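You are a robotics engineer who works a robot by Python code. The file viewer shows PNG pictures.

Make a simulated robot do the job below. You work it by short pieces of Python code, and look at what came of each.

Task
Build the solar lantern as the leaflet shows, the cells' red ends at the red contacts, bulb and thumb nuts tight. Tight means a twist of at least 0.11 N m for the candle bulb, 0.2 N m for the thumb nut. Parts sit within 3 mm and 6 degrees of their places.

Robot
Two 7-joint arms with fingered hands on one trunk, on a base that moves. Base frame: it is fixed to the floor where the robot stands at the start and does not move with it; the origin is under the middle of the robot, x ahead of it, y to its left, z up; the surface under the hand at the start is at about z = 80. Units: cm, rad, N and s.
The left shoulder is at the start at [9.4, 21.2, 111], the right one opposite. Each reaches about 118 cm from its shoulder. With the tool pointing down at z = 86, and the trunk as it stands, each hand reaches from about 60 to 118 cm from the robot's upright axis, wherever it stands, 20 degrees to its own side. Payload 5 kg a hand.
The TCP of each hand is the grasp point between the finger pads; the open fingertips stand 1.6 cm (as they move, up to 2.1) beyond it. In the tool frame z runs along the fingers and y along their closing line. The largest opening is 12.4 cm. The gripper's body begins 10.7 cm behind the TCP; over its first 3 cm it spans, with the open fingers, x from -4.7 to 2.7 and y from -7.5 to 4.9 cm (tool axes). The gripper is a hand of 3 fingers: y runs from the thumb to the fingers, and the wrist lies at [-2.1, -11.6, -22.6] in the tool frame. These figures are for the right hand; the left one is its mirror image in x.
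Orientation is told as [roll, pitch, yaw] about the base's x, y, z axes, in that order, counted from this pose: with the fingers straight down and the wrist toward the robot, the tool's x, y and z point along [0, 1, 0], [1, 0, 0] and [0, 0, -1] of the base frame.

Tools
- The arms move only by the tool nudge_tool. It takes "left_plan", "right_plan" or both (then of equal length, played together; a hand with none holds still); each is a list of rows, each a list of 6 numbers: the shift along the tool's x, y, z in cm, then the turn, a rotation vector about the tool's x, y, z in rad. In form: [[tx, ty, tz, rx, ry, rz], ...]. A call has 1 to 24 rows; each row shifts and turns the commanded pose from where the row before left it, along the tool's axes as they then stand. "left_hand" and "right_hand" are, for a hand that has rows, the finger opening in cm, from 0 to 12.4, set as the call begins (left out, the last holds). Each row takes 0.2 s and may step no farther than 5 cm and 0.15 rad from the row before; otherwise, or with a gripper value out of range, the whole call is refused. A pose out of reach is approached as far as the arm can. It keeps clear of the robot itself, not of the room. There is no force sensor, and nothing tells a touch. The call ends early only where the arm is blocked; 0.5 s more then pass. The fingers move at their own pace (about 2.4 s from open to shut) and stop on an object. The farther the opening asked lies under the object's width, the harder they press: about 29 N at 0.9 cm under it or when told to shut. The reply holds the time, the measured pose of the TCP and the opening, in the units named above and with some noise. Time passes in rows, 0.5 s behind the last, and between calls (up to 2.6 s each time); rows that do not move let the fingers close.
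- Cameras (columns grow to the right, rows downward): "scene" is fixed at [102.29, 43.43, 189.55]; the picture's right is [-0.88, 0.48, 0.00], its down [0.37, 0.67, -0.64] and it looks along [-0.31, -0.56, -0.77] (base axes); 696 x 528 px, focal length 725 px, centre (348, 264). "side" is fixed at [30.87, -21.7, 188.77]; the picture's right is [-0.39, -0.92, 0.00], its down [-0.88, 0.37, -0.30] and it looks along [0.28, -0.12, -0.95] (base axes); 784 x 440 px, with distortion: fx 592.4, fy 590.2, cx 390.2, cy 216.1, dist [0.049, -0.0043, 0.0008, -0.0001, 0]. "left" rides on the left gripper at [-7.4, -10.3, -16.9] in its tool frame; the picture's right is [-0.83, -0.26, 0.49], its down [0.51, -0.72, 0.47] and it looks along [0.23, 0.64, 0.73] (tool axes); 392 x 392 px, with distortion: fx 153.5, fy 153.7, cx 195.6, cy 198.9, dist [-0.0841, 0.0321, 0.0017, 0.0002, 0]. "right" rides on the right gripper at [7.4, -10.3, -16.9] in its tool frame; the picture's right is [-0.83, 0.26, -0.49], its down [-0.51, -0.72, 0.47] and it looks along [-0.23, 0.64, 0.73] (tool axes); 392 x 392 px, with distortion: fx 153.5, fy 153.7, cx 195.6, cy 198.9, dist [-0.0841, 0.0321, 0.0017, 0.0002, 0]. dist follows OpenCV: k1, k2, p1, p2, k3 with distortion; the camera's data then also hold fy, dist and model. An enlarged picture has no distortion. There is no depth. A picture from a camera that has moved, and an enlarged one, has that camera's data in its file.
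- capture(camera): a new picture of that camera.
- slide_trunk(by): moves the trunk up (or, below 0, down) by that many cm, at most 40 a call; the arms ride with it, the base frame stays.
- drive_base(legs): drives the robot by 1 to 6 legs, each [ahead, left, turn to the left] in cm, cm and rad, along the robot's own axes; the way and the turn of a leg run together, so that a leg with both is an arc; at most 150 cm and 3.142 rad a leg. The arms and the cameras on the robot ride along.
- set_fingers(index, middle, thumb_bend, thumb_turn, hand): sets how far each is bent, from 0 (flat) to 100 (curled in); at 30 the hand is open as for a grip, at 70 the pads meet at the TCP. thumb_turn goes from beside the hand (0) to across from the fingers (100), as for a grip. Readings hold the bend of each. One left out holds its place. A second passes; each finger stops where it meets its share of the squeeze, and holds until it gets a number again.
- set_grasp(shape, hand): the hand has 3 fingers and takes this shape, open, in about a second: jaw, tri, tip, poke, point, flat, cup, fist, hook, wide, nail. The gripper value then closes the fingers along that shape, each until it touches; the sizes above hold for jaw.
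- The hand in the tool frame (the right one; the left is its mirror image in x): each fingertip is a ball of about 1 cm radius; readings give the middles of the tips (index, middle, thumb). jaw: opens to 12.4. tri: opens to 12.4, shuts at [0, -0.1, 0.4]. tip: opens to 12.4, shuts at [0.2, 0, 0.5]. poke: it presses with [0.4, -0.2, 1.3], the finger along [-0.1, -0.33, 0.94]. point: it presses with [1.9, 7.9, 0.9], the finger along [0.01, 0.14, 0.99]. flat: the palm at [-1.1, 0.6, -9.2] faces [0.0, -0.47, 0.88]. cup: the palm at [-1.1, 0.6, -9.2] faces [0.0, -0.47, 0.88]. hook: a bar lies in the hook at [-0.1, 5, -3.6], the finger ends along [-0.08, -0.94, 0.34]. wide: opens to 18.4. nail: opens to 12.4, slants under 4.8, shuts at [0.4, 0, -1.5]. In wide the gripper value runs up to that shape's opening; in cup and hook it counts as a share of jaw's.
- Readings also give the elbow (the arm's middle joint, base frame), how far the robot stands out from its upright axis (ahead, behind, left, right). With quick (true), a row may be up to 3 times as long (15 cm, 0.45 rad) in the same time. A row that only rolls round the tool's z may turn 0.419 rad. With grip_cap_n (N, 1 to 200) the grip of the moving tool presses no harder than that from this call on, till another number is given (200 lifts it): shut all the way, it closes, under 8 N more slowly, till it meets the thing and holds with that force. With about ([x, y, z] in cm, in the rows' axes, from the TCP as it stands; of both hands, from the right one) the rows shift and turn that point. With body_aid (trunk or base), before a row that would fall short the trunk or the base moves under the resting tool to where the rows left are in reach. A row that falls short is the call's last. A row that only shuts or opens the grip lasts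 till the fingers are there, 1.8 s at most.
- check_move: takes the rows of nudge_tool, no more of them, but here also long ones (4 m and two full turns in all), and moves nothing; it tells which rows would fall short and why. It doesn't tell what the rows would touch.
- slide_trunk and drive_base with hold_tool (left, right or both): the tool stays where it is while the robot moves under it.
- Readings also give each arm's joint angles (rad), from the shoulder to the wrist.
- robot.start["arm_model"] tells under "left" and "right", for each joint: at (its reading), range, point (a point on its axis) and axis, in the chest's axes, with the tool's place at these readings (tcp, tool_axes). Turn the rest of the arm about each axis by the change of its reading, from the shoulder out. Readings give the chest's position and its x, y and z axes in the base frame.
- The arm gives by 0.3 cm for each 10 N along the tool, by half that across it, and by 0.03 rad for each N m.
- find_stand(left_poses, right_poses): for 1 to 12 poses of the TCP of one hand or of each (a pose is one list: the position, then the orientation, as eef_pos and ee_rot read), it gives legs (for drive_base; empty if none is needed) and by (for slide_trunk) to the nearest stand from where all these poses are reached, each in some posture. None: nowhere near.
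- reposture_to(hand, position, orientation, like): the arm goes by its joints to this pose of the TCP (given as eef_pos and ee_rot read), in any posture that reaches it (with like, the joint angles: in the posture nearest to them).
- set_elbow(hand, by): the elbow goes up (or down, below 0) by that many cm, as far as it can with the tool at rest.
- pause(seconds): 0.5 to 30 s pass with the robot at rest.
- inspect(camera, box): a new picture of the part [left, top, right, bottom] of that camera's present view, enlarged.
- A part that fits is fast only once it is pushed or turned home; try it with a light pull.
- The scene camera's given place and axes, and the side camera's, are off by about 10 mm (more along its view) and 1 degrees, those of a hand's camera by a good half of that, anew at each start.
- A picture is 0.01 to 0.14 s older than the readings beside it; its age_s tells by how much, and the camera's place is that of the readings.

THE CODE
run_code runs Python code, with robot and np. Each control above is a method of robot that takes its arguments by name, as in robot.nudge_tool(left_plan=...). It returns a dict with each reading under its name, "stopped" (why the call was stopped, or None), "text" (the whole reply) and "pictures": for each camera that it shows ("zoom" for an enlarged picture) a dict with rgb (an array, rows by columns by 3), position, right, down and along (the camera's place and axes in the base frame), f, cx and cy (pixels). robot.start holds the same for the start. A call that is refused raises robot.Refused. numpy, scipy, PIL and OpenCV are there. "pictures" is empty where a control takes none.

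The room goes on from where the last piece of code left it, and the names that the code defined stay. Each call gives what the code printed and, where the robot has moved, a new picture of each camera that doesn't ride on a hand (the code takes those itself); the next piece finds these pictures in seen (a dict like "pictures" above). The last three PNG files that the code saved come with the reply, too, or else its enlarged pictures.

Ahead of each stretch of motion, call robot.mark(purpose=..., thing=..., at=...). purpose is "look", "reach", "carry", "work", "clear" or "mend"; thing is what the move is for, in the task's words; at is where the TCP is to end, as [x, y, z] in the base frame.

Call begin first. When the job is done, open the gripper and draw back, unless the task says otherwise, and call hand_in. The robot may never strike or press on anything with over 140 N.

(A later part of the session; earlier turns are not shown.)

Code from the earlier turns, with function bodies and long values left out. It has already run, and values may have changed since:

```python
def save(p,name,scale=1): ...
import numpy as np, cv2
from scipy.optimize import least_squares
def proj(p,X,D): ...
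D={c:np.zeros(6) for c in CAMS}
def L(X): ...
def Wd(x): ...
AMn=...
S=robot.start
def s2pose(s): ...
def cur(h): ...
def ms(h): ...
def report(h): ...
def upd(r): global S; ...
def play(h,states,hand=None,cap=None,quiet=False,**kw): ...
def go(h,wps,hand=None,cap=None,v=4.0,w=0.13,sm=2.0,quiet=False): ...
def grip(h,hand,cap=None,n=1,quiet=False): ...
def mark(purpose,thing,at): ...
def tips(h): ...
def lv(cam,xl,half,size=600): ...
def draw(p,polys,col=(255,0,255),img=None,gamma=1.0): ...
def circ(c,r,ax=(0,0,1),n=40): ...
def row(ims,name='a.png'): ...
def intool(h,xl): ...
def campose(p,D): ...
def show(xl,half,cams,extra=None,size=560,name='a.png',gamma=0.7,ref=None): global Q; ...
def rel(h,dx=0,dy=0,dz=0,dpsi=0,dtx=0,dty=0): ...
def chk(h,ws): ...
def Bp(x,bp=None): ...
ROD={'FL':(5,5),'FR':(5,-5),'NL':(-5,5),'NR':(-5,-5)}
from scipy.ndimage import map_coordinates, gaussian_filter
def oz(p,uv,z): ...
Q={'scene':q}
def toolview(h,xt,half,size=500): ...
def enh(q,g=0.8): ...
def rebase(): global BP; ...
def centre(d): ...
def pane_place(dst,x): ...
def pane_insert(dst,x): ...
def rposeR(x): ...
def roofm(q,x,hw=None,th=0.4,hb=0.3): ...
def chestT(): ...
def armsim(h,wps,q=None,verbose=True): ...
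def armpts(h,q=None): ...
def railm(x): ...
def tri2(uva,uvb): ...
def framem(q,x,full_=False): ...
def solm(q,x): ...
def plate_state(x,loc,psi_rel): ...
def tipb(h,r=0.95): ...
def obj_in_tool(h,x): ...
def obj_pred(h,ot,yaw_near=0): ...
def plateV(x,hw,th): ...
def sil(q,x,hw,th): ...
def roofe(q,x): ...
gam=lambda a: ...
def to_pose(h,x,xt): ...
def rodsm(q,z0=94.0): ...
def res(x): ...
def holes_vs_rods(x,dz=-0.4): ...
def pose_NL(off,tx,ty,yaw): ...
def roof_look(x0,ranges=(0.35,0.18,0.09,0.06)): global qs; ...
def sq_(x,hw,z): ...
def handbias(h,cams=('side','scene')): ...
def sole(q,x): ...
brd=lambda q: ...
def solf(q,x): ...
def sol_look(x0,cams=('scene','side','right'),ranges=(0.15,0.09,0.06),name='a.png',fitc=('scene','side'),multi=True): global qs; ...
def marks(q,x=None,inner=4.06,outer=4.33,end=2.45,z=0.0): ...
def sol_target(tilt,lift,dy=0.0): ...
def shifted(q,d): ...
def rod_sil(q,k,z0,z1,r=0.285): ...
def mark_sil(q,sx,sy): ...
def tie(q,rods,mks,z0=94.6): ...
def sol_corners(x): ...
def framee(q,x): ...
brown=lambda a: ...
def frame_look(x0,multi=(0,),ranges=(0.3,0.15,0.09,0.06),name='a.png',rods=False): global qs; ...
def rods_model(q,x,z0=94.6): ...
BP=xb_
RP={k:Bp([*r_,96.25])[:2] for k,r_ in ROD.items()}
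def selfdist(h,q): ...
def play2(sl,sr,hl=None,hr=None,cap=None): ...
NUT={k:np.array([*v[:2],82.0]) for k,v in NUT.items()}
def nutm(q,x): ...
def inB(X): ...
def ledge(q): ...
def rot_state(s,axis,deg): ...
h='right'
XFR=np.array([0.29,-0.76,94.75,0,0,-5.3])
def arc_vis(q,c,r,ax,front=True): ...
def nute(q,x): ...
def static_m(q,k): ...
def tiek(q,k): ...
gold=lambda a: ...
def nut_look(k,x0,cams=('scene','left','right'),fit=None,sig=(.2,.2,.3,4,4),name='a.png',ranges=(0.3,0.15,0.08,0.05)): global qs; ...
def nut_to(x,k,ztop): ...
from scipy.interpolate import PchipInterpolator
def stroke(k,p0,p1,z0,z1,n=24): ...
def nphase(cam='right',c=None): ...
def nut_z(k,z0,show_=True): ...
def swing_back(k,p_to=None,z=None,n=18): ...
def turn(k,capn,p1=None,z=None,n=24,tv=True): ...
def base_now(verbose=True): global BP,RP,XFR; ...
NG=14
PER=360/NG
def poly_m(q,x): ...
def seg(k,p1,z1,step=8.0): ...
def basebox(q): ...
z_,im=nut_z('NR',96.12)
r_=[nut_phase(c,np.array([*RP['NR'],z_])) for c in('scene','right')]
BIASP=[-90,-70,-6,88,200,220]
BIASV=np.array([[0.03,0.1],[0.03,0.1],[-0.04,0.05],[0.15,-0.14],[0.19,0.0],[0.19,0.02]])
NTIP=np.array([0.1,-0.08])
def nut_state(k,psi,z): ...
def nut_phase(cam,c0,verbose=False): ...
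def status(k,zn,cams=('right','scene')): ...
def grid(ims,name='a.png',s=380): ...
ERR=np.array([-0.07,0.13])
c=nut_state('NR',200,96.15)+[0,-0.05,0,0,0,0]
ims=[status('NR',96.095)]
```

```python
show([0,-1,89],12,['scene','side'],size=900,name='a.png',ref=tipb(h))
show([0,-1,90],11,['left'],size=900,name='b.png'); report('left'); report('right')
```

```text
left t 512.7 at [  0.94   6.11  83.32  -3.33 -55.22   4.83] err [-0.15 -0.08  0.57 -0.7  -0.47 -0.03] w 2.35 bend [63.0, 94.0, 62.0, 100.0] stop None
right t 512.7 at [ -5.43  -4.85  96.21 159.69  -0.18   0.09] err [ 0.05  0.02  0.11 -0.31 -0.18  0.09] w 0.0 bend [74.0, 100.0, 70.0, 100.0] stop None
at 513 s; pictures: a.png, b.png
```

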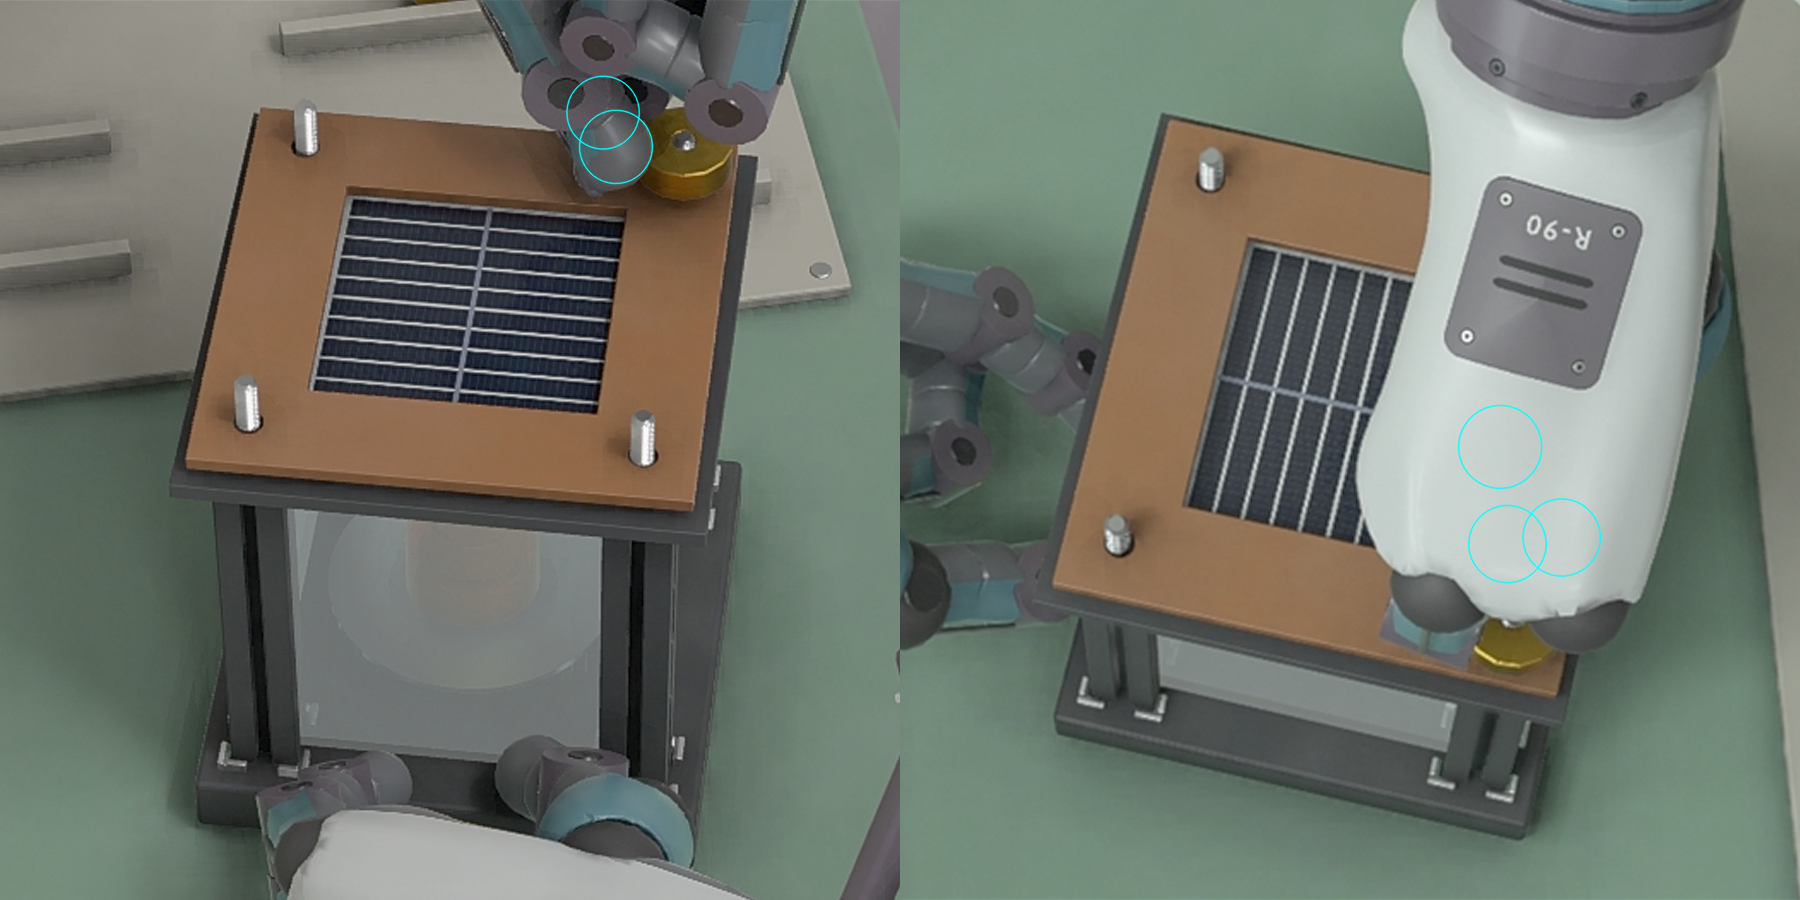

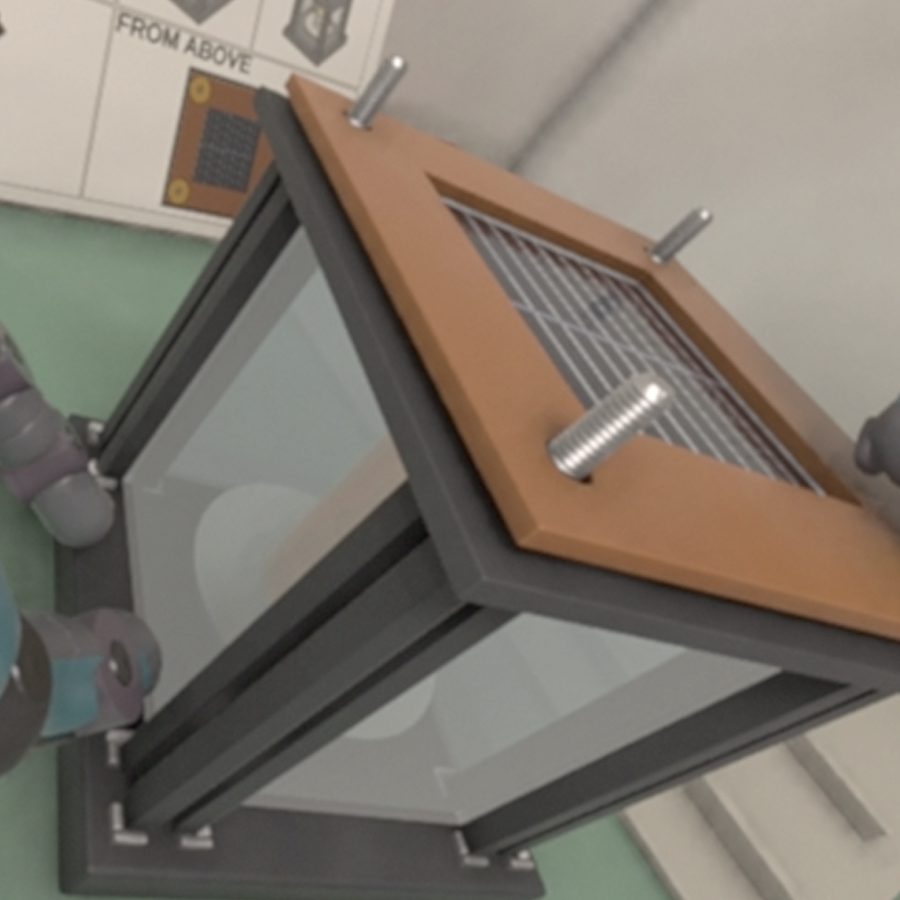

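```python
qs=[Q['left']] 
qa_=lv('scene',[0,-1,89],12,900); qb_=lv('side',[0,-1,89],12,900)
obs={'FL':oz(qa_,np.array([245.,381]),96.25),'NL':oz(qa_,np.array([643.,416]),96.25),'FR':oz(qa_,np.array([304.,105]),96.25)}
s=least_squares(lambda x:np.concatenate([Bp([*ROD[k],0],x)[:2]-v[:2] for k,v in obs.items()]),BP); print(s.x.round(2),s.fun.round(2)); BP=s.x
mark('mend','thumb nut',rel(h,dz=2.6))
go(h,[rel(h,dz=2.6)],v=0.8,sm=1.5)
qs_,m_=base_now(); z_,im=nut_z('NR',96.09); print(inB(tips('left')).round(2))
row([draw(q,framee(q,XFR)[:8],(0,255,255),draw(q,m_(q,BP)+basebox(q)[:2],gamma=0.7)) for q in qs_],'a.png')
```

```text
[ -0.58  -0.98 -15.68] [-0.01  0.    0.01 -0.01 -0.01  0.01]
right t 514.2 at [ -5.59  -4.76  98.79 159.92  -0.23   0.06] err [-0.1   0.12  0.09 -0.08 -0.23  0.06] w 0.0 bend [72.0, 97.0, 70.0, 100.0] stop None
BP [ -0.59  -0.99 -15.75] 108 frame [ -0.58  -0.99 -15.37]
nut top z 96.093 dx -0.03 inl 57
[[ 1.71  7.11 83.16]
 [-2.08 12.5  85.56]
 [-2.56  6.36 83.36]]
at 518 s; pictures: scene, side, a.png
```

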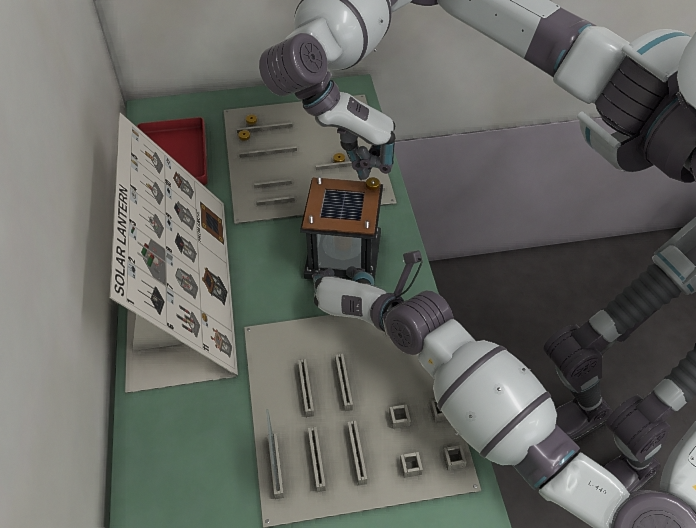

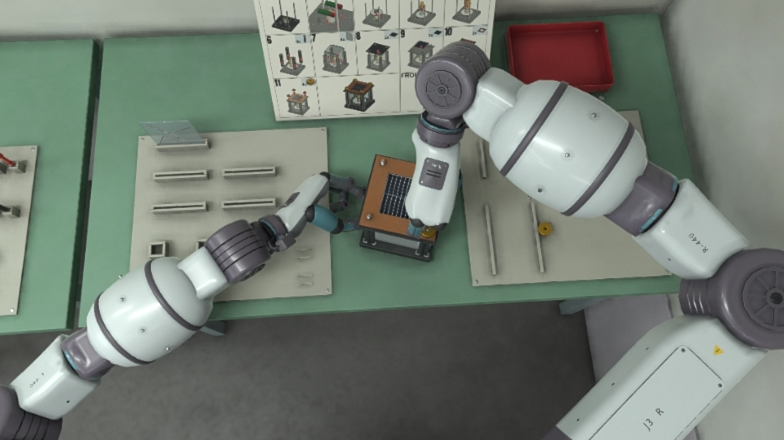

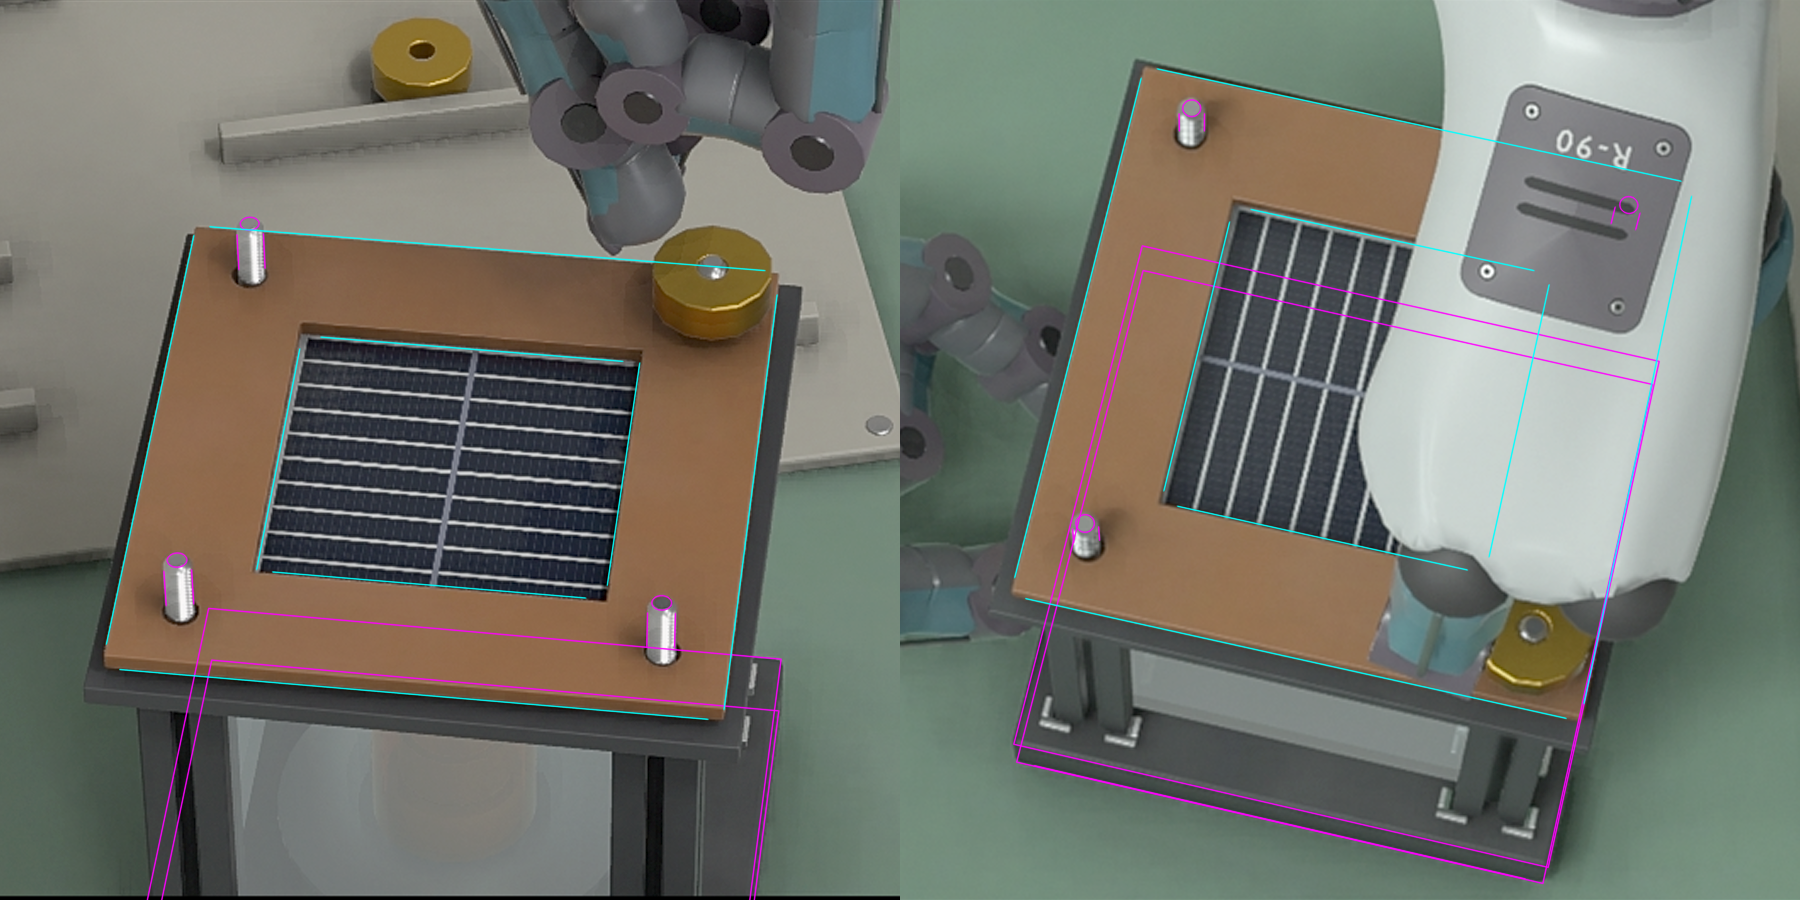

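```python
import inspect as _i
print(NTIP,BIASP,BIASV,ERR,RP,ROD,BP,NUT)
report('left');report('right')
print(tips('left'), [inB(t) for t in tips('left')])
a=robot.capture(camera='scene')['pictures']['scene']['rgb']; b=robot.capture(camera='side')['pictures']['side']['rgb']
save(a,'a.png'); save(b,'b.png')
show([BP[0],BP[1],88],14,['scene','side'],size=800,name='c.png')
```

```text
[ 0.1  -0.08] [-90, -70, -6, 88, 200, 220] [[ 0.03  0.1 ]
 [ 0.03  0.1 ]
 [-0.04  0.05]
 [ 0.15 -0.14]
 [ 0.19  0.  ]
 [ 0.19  0.02]] [-0.07  0.13] {'FL': array([5.582, 2.463]), 'FR': array([ 2.867, -7.161]), 'NL': array([-4.042,  5.179]), 'NR': array([-6.757, -4.446])} {'FL': (5, 5), 'FR': (5, -5), 'NL': (-5, 5), 'NR': (-5, -5)} [ -0.588  -0.991 -15.754] {'N1': array([ 16.531, -38.606,  82.   ]), 'N2': array([ 14.563, -43.989,  82.   ]), 'N3': array([ -3.612, -27.698,  82.   ]), 'N4': array([ -8.494, -31.518,  82.   ])}
left t 514.2 at [  0.92   6.12  83.32  -3.36 -55.23   4.78] err [-0.17 -0.08  0.57 -0.73 -0.48 -0.09] w 2.35 bend [63.0, 94.0, 63.0, 100.0] stop None
right t 514.2 at [ -5.59  -4.76  98.79 159.92  -0.23   0.06] err [-0.1   0.12  0.09 -0.08 -0.23  0.06] w 0.0 bend [72.0, 97.0, 70.0, 100.0] stop None
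[[ 2.993  5.388 83.158]
 [ 0.8   11.605 85.564]
 [-1.324  5.828 83.361]] [array([ 1.714,  7.112, 83.158]), array([-2.085, 12.5  , 85.565]), array([-2.56 ,  6.363, 83.361])]
at 522 s; pictures: a.png, b.png, c.png
```

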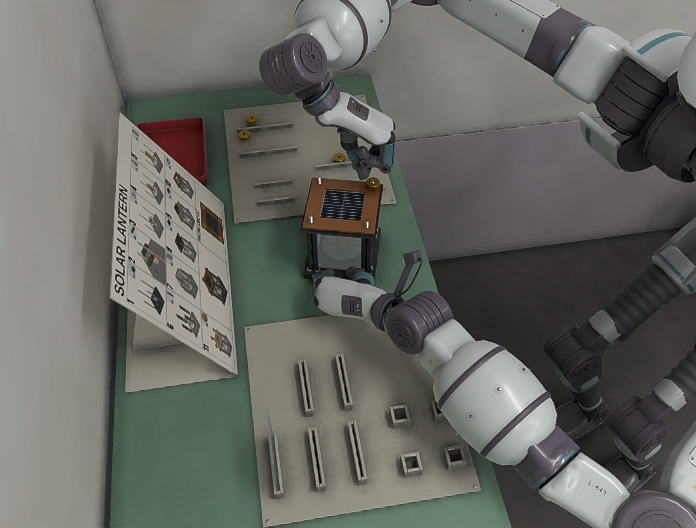

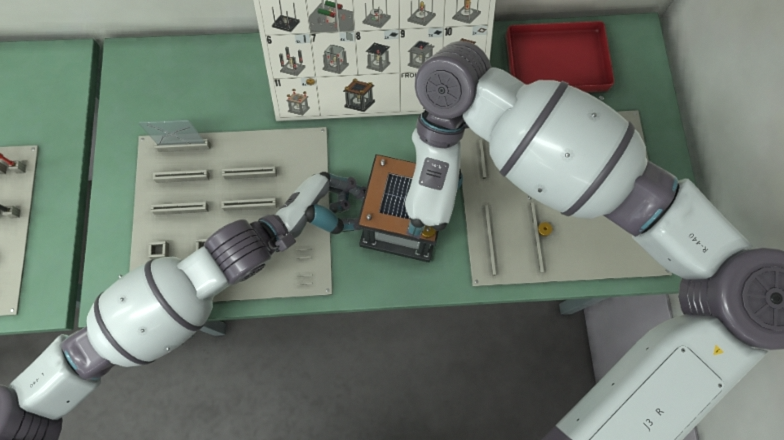

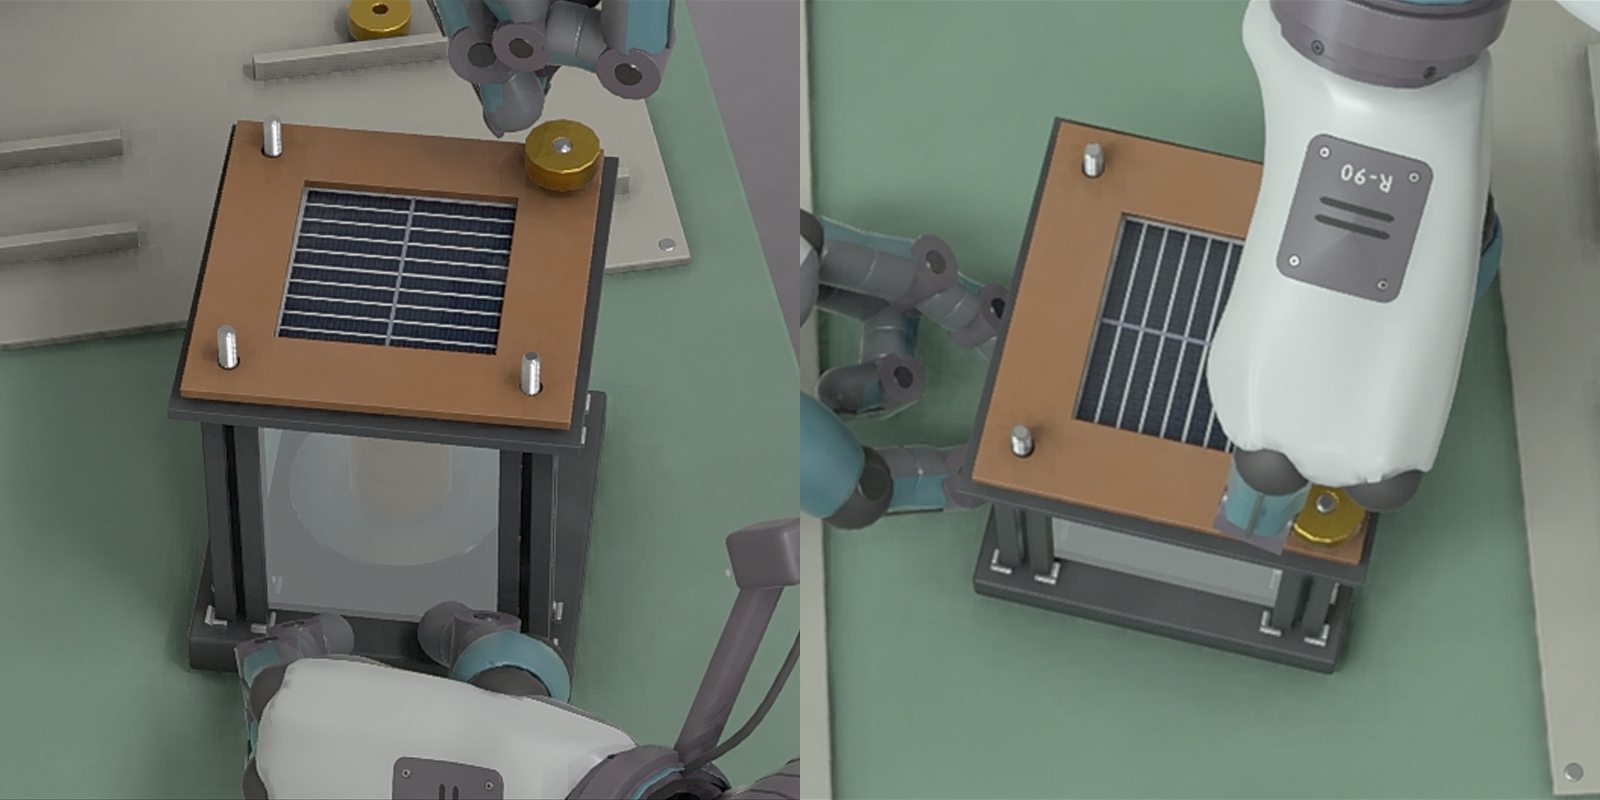

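```python
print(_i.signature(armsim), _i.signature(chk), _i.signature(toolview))
print(S['left_fingertips'], S['left_elbow'] if 'left_elbow' in S else [k for k in S.keys()])
c=cur('left'); 
s1=rot_state(c,[0,0,1],-9.0); print(s1)
# tips in tool at opening 3.8
ft=np.array(S['left_fingertips']); print(ft)
def ltips(s,w):
    p,R=s2pose(s); return [L(p+R@np.array(v)) for v in ([ft[0][0],w/2+0.95,ft[0][2]],[ft[2][0],-w/2-0.95,ft[2][2]])]
print([inB(t).round(2) for t in ltips(ms('left'),2.35)])
print([inB(t).round(2) for t in ltips(s1,3.8)])
p,R=s2pose(s1); print('wrist',L(p+R@np.array([2.1,-11.6,-22.6])),'cam',L(p+R@np.array([-7.4,-10.3,-16.9])))
p,R=s2pose(c); print('wrist now',L(p+R@np.array([2.1,-11.6,-22.6])))
q=lv('left',[0,5.8,82.5],6,800); save(draw(q,ledge(q)),'a.png')
```

```text
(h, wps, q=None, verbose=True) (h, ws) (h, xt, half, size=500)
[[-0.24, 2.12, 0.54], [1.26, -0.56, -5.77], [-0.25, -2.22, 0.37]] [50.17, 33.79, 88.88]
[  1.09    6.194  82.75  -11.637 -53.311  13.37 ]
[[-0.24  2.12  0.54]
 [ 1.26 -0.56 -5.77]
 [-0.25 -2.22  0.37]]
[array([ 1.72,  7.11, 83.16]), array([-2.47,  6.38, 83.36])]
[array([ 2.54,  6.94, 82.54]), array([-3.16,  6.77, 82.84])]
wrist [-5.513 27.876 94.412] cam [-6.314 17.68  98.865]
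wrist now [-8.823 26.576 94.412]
at 525 s; pictures: a.png
```

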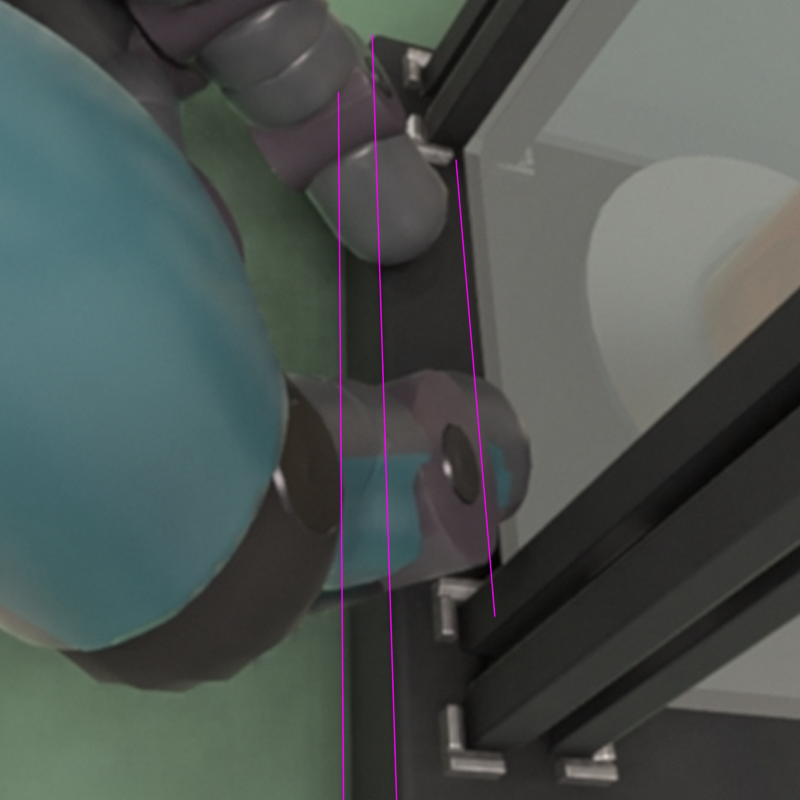

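```python
h='right'
NTIP=np.array([-0.22,0.0])
s1=rot_state(c,[0,0,1],-10.6)
def lfit(s,w,yb=6.55):
    s=s.copy(); T=np.array([inB(t) for t in ltips(s,w)]); m=T.mean(0); d=Bp([0.0,yb,0])-Bp([m[0],m[1],0]); s[:2]+=d[:2]; return s
s1=lfit(s1,3.4); print(s1,[inB(t).round(2) for t in ltips(s1,3.4)])
up0=cur('left')+[0,0.1,1.0,0,0,0]; up1=s1+[0,0.1,1.05,0,0,0]
print(chk('left',[up0,up1,s1]))
sr1=nut_state('NR',160,96.42); print(sr1); print(chk('right',[sr1]))
```

```text
[  1.319   5.81   82.75  -13.237 -52.917  14.853] [array([ 2.65,  6.55, 82.54]), array([-2.65,  6.55, 82.83])]
every row is in reach
True
[ -6.947  -4.724  96.42  160.      0.      0.   ]
every row is in reach
True
at 527 s; pictures: scene, side
```

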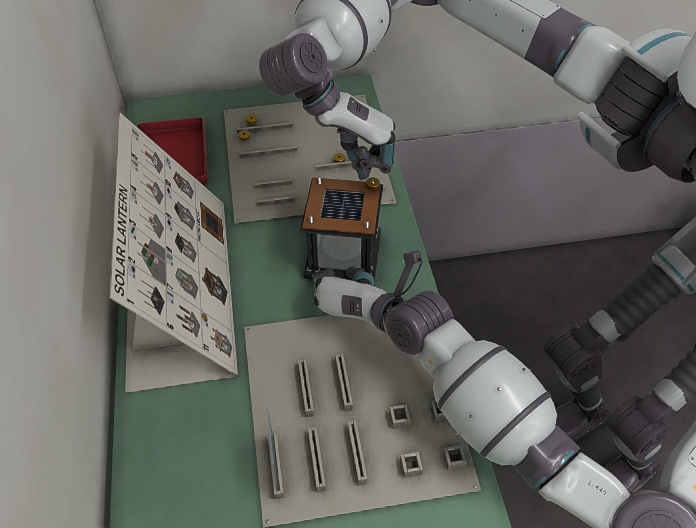

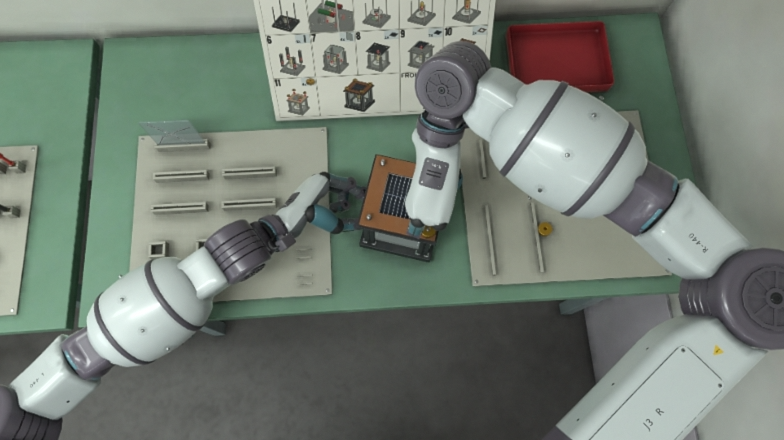

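```python
s1=lfit(s1,3.4,6.65); s1[2]=82.5
up0=cur('left')+[0,0.1,1.0,0,0,0]; up1=s1.copy(); up1[2]=83.75
mark('reach','thumb nut',sr1[:3])
upd(robot.set_grasp(shape='jaw',hand='right'))
cl=cur('left'); cr=cur('right')
lerp=lambda a,b,ts:[a+(b-a)*t for t in ts]
sl=lerp(cl,up0,[0.5,1])+lerp(up0,up1,[0.3,0.7,1])+lerp(up1,s1,[0.15,0.35,0.55,0.75,0.9,1,1,1])
hov=sr1.copy(); hov[2]=98.3
sr=lerp(cr,hov,[0.1,0.25,0.45,0.65,0.8,0.92,1])+lerp(hov,sr1,[0.12,0.32,0.55,0.75,0.9,1])
play2(sl,sr,hl=3.4,hr=3.9)
print([inB(t).round(2) for t in tips('left')],S['left_fingertips'],S['right_fingertips'])
qs_,m_=base_now()
q=lv('left',[0,5.8,82.5],6,620); i1=draw(q,ledge(q))
z,i2=nut_z('NR',96.09)
q=lv('right',[*RP['NR'],95.8],3.5,620); i3=draw(q,nute(q,[*RP['NR'],96.09,0,0]),gamma=0.7)
row([i1,i2,i3],'a.png')
```

```text
left t 531.5 at [  1.38   6.    83.29 -13.8  -53.22  14.7 ] err [ 0.03  0.09  0.79 -0.56 -0.31 -0.15] w 3.02 bend [63.0, 97.0, 61.0, 100.0] stop None
right t 531.5 at [ -6.99  -4.55  96.56 159.88  -0.21   0.02] err [-0.04  0.18  0.14 -0.12 -0.21  0.02] w 3.78 bend [58.0, 58.0, 58.0, 100.0] stop None
[array([ 2.12,  6.81, 83.29]), array([-0.45, 13.18, 86.04]), array([-2.17,  6.84, 83.41])] [[-0.32, 2.12, 0.38], [1.13, -0.38, -6.43], [-0.27, -2.17, 0.27]] [[0.82, 2.98, 0.52], [-1.63, 2.9, 0.51], [-0.01, -2.93, 0.38]]
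BP [ -0.59  -0.98 -15.73] 96 frame [ -0.58  -0.99 -15.33]
nut top z 96.106 dx -0.03 inl 57
at 531 s; pictures: scene, side, a.png
```

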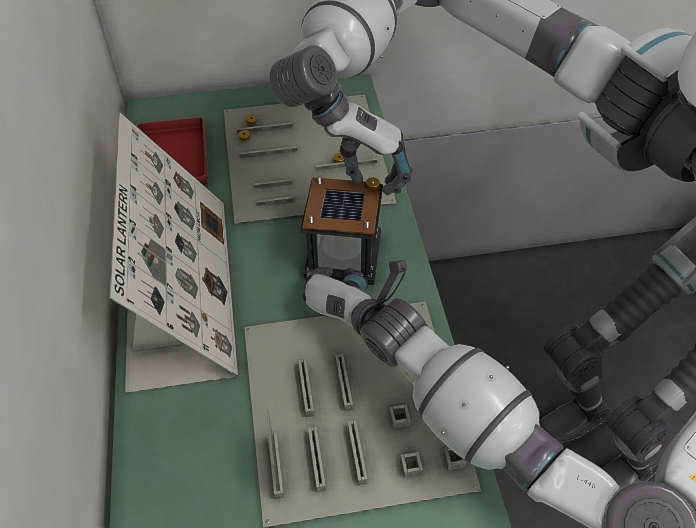

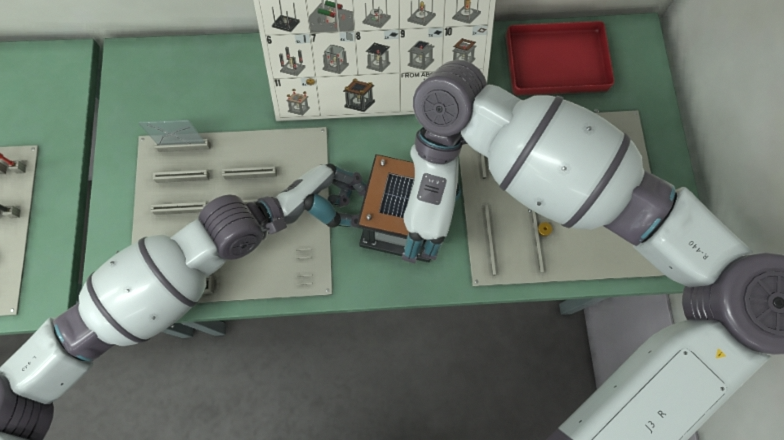

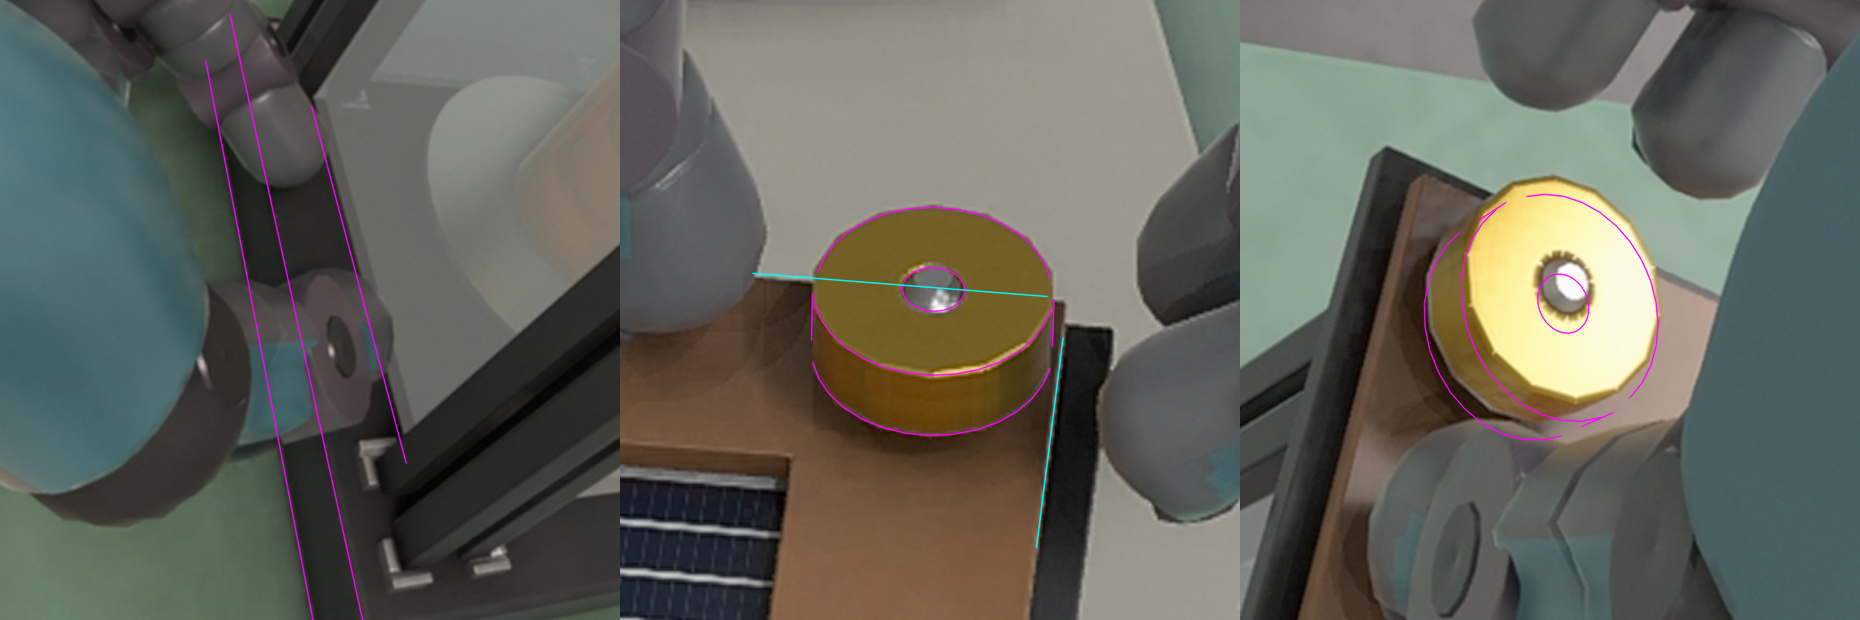

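```python
k='NR'
mark('work','thumb nut',nut_state(k,45,96.2)[:3])
ims=[status(k,96.1)]
s=nut_state(k,160,96.25)
play(h,[s],hand=0,cap=8,quiet=True); grip(h,0,cap=8,quiet=True); print(S['right_fingertips'])
ims.append(status(k,96.1))
grid(ims,'a.png',s=460)
```

```text
psi 159.9 err [-0.04  0.18  0.14 -0.12 -0.21  0.02] w 3.78 [0.82, 2.98, 0.52] [-0.01, -2.93, 0.38] phase [(2.7, 0.1), (1.6, 0.12)] rel [22.8, 21.7]
[[0.88, 1.57, 0.46], [-1.62, 1.59, 0.45], [0.07, -2.24, 0.31]]
psi 159.9 err [-0.2   0.13  0.25 -0.1  -0.26  0.08] w 1.8 [0.88, 1.57, 0.46] [0.07, -2.24, 0.31] phase [(6.3, 0.02), (2.6, 0.13)] rel [0.7, 22.7]
at 533 s; pictures: scene, side, a.png
```

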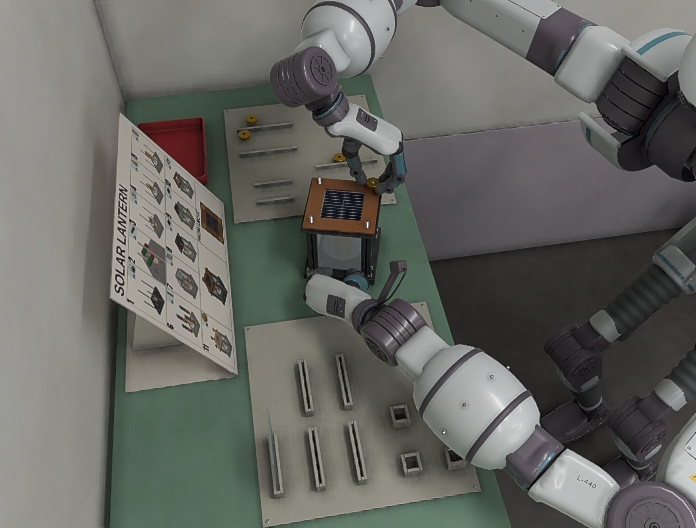

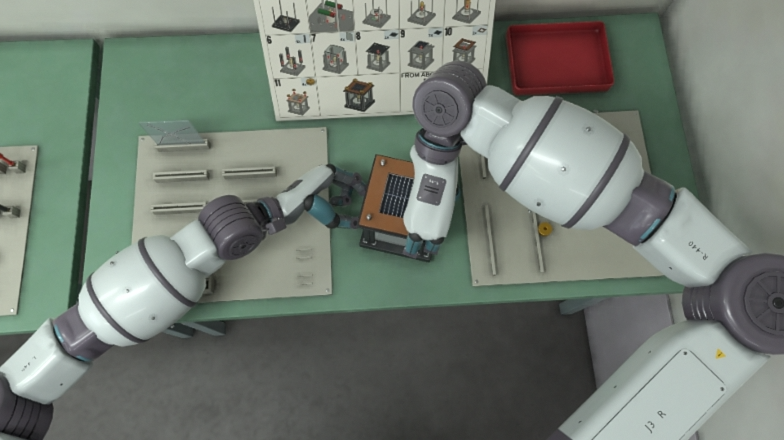

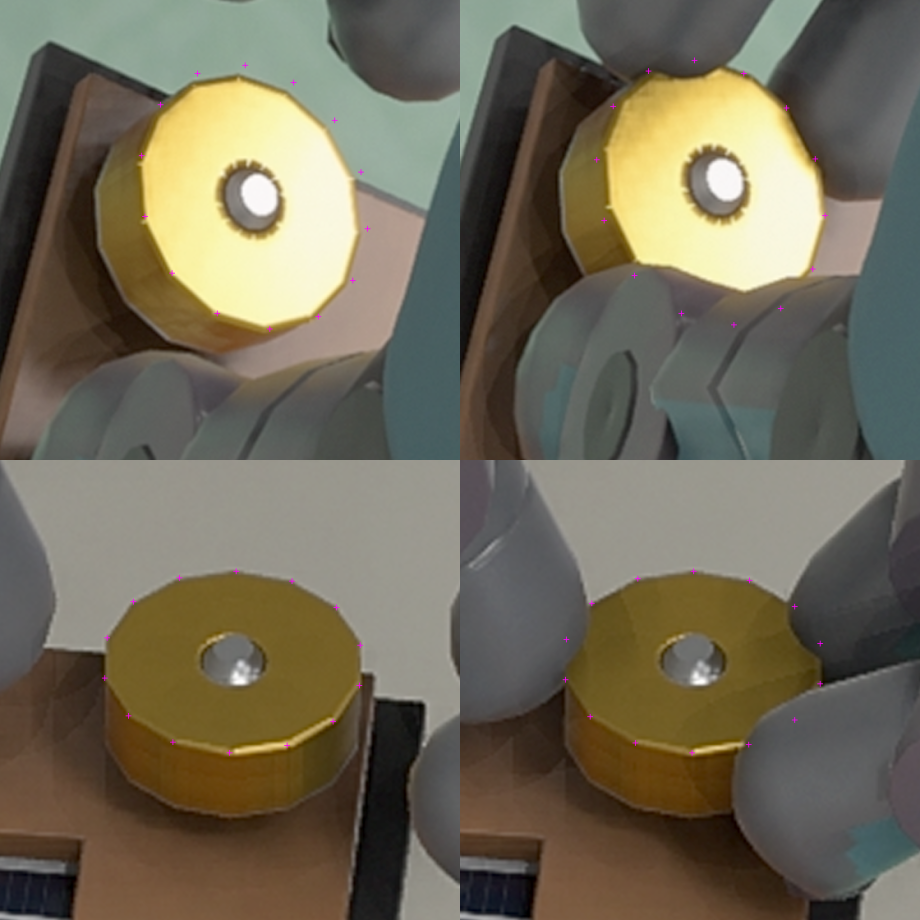

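```python
ims=[]
seg(k,121.4,96.15); ims.append(status(k,96.1))
grid(ims,'a.png',s=460)
```

```text
psi 121.5 err [-0.19  0.1   0.26  0.08 -0.32  0.03] w 1.56 [0.96, 1.25, 0.41] [-0.24, -2.19, 0.32] phase [(23.2, 0.06), (24.8, 0.15)] rel [4.6, 6.2]
at 535 s; pictures: scene, side, a.png
```

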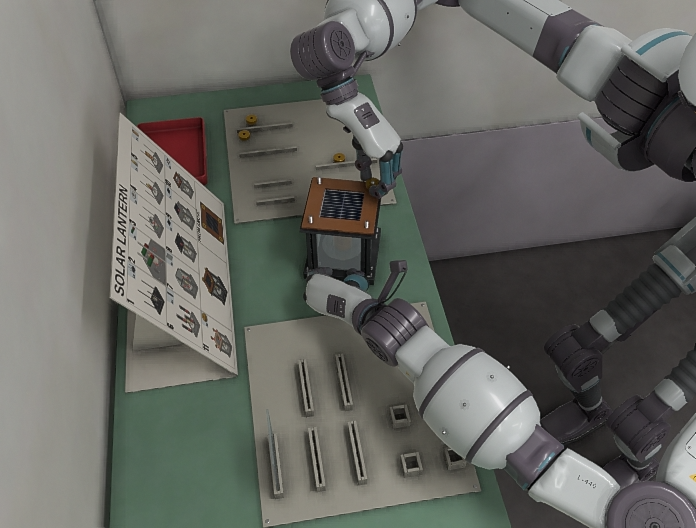

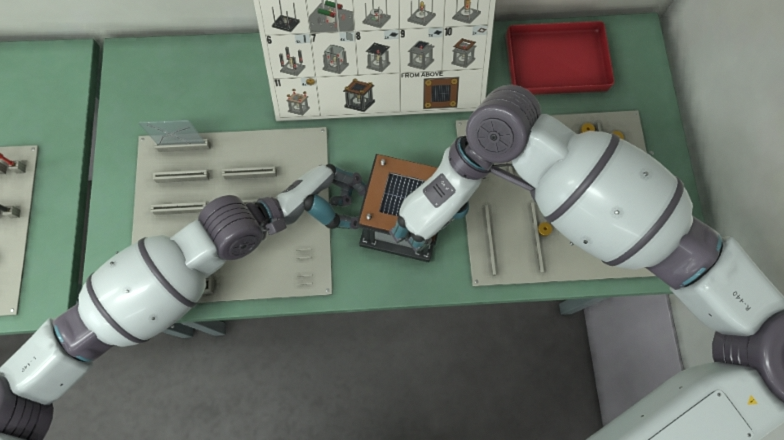

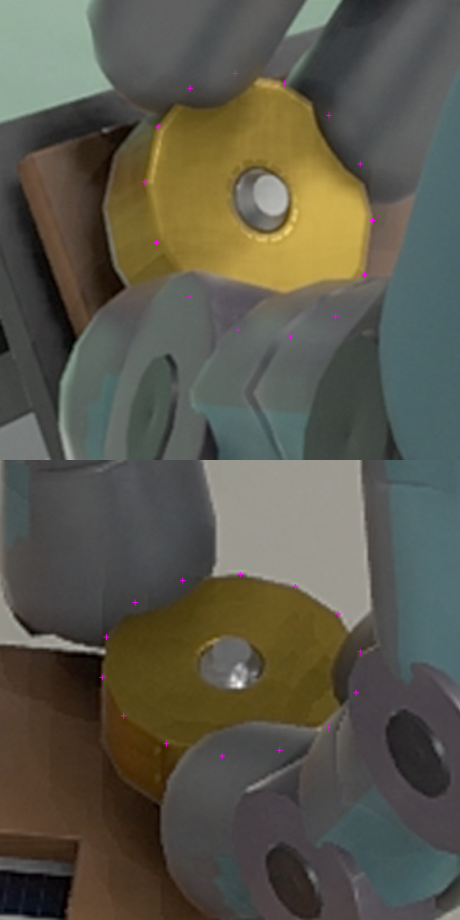

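```python
ims=[]
seg(k,82.8,96.15); ims.append(status(k,96.1,('right','scene','side'))); print(S['right_fingertips'])
save(np.concatenate(ims[0],1),'a.png')
```

```text
psi 82.7 err [-0.13  0.11  0.22 -0.05 -0.01  0.19] w 1.51 [0.8, 1.19, 0.44] [0.04, -2.15, 0.4] phase [(21.4, 0.11), (12.7, 0.31), (21.5, 0.09)] rel [15.8, 7.1, 15.9]
[[0.8, 1.19, 0.44], [-1.63, 1.47, 0.46], [0.04, -2.15, 0.4]]
at 537 s; pictures: scene, side, a.png
```

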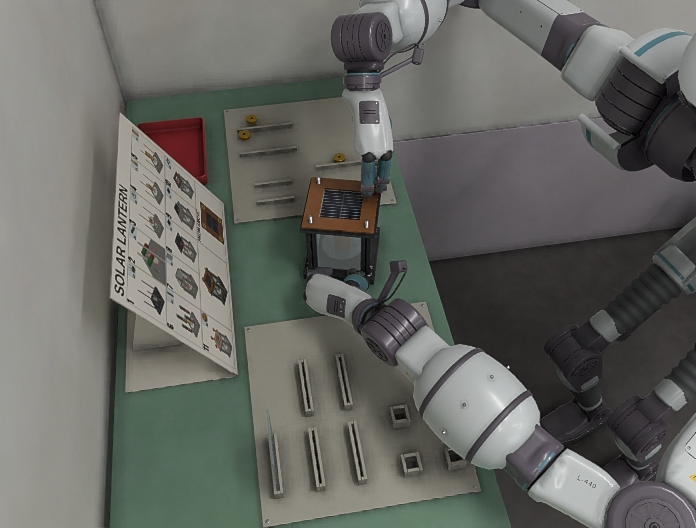

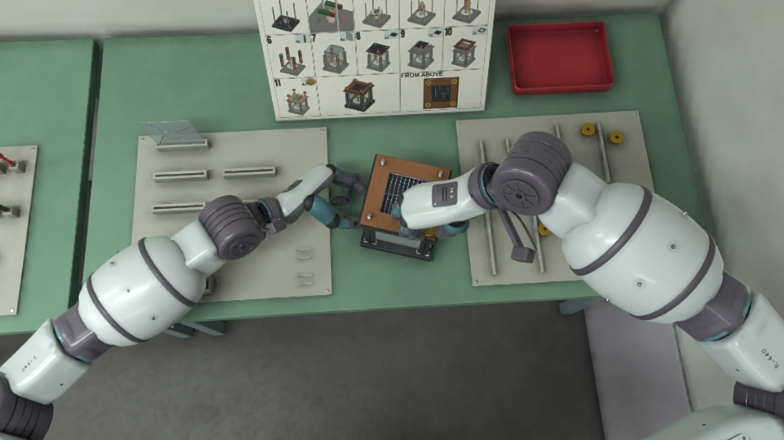

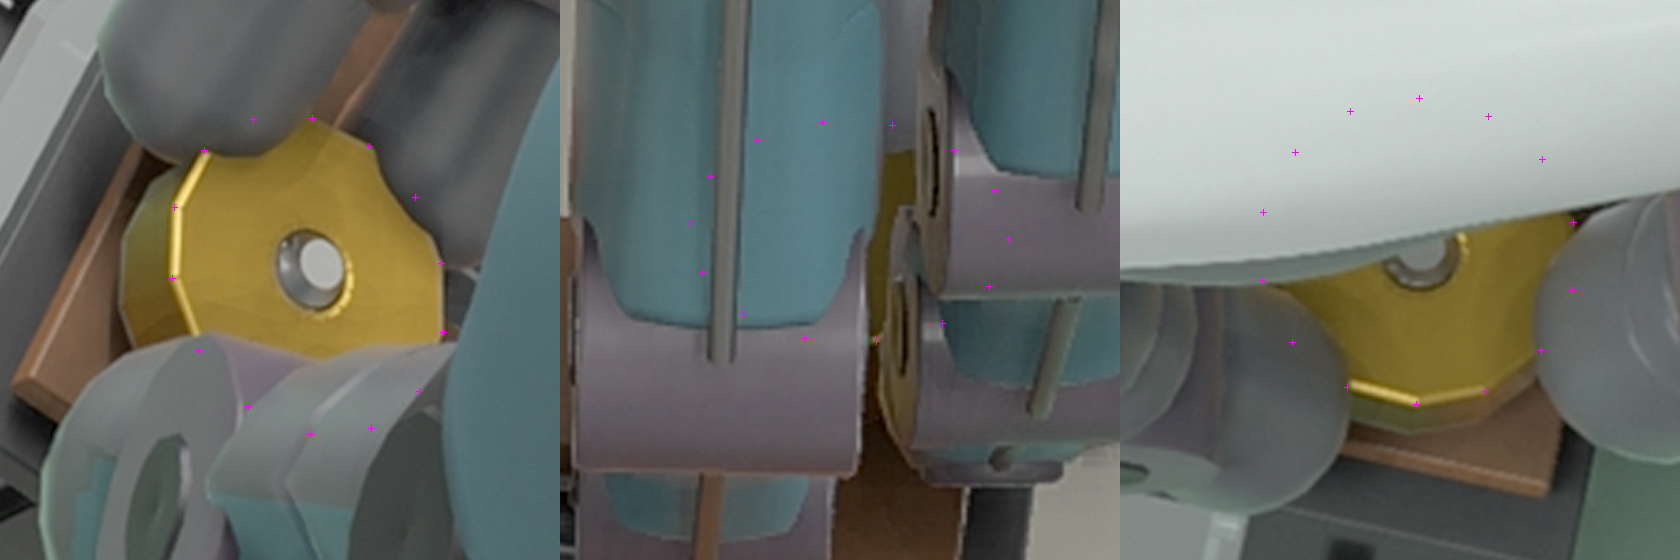

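```python
ims=[]
seg(k,68,96.15); ims.append(status(k,96.1,('right','side'))); print(S['right_fingertips'])
save(np.concatenate(ims[0],1),'a.png')
```

```text
psi 67.8 err [-0.23  0.25  0.14 -0.2  -0.05  0.27] w 1.36 [0.86, 0.99, 0.4] [0.23, -1.95, 0.32] phase [(21.6, 0.07), (19.0, 0.06)] rel [5.2, 2.7]
[[0.86, 0.99, 0.4], [-1.6, 1.46, 0.57], [0.23, -1.95, 0.32]]
at 538 s; pictures: scene, side, a.png
```

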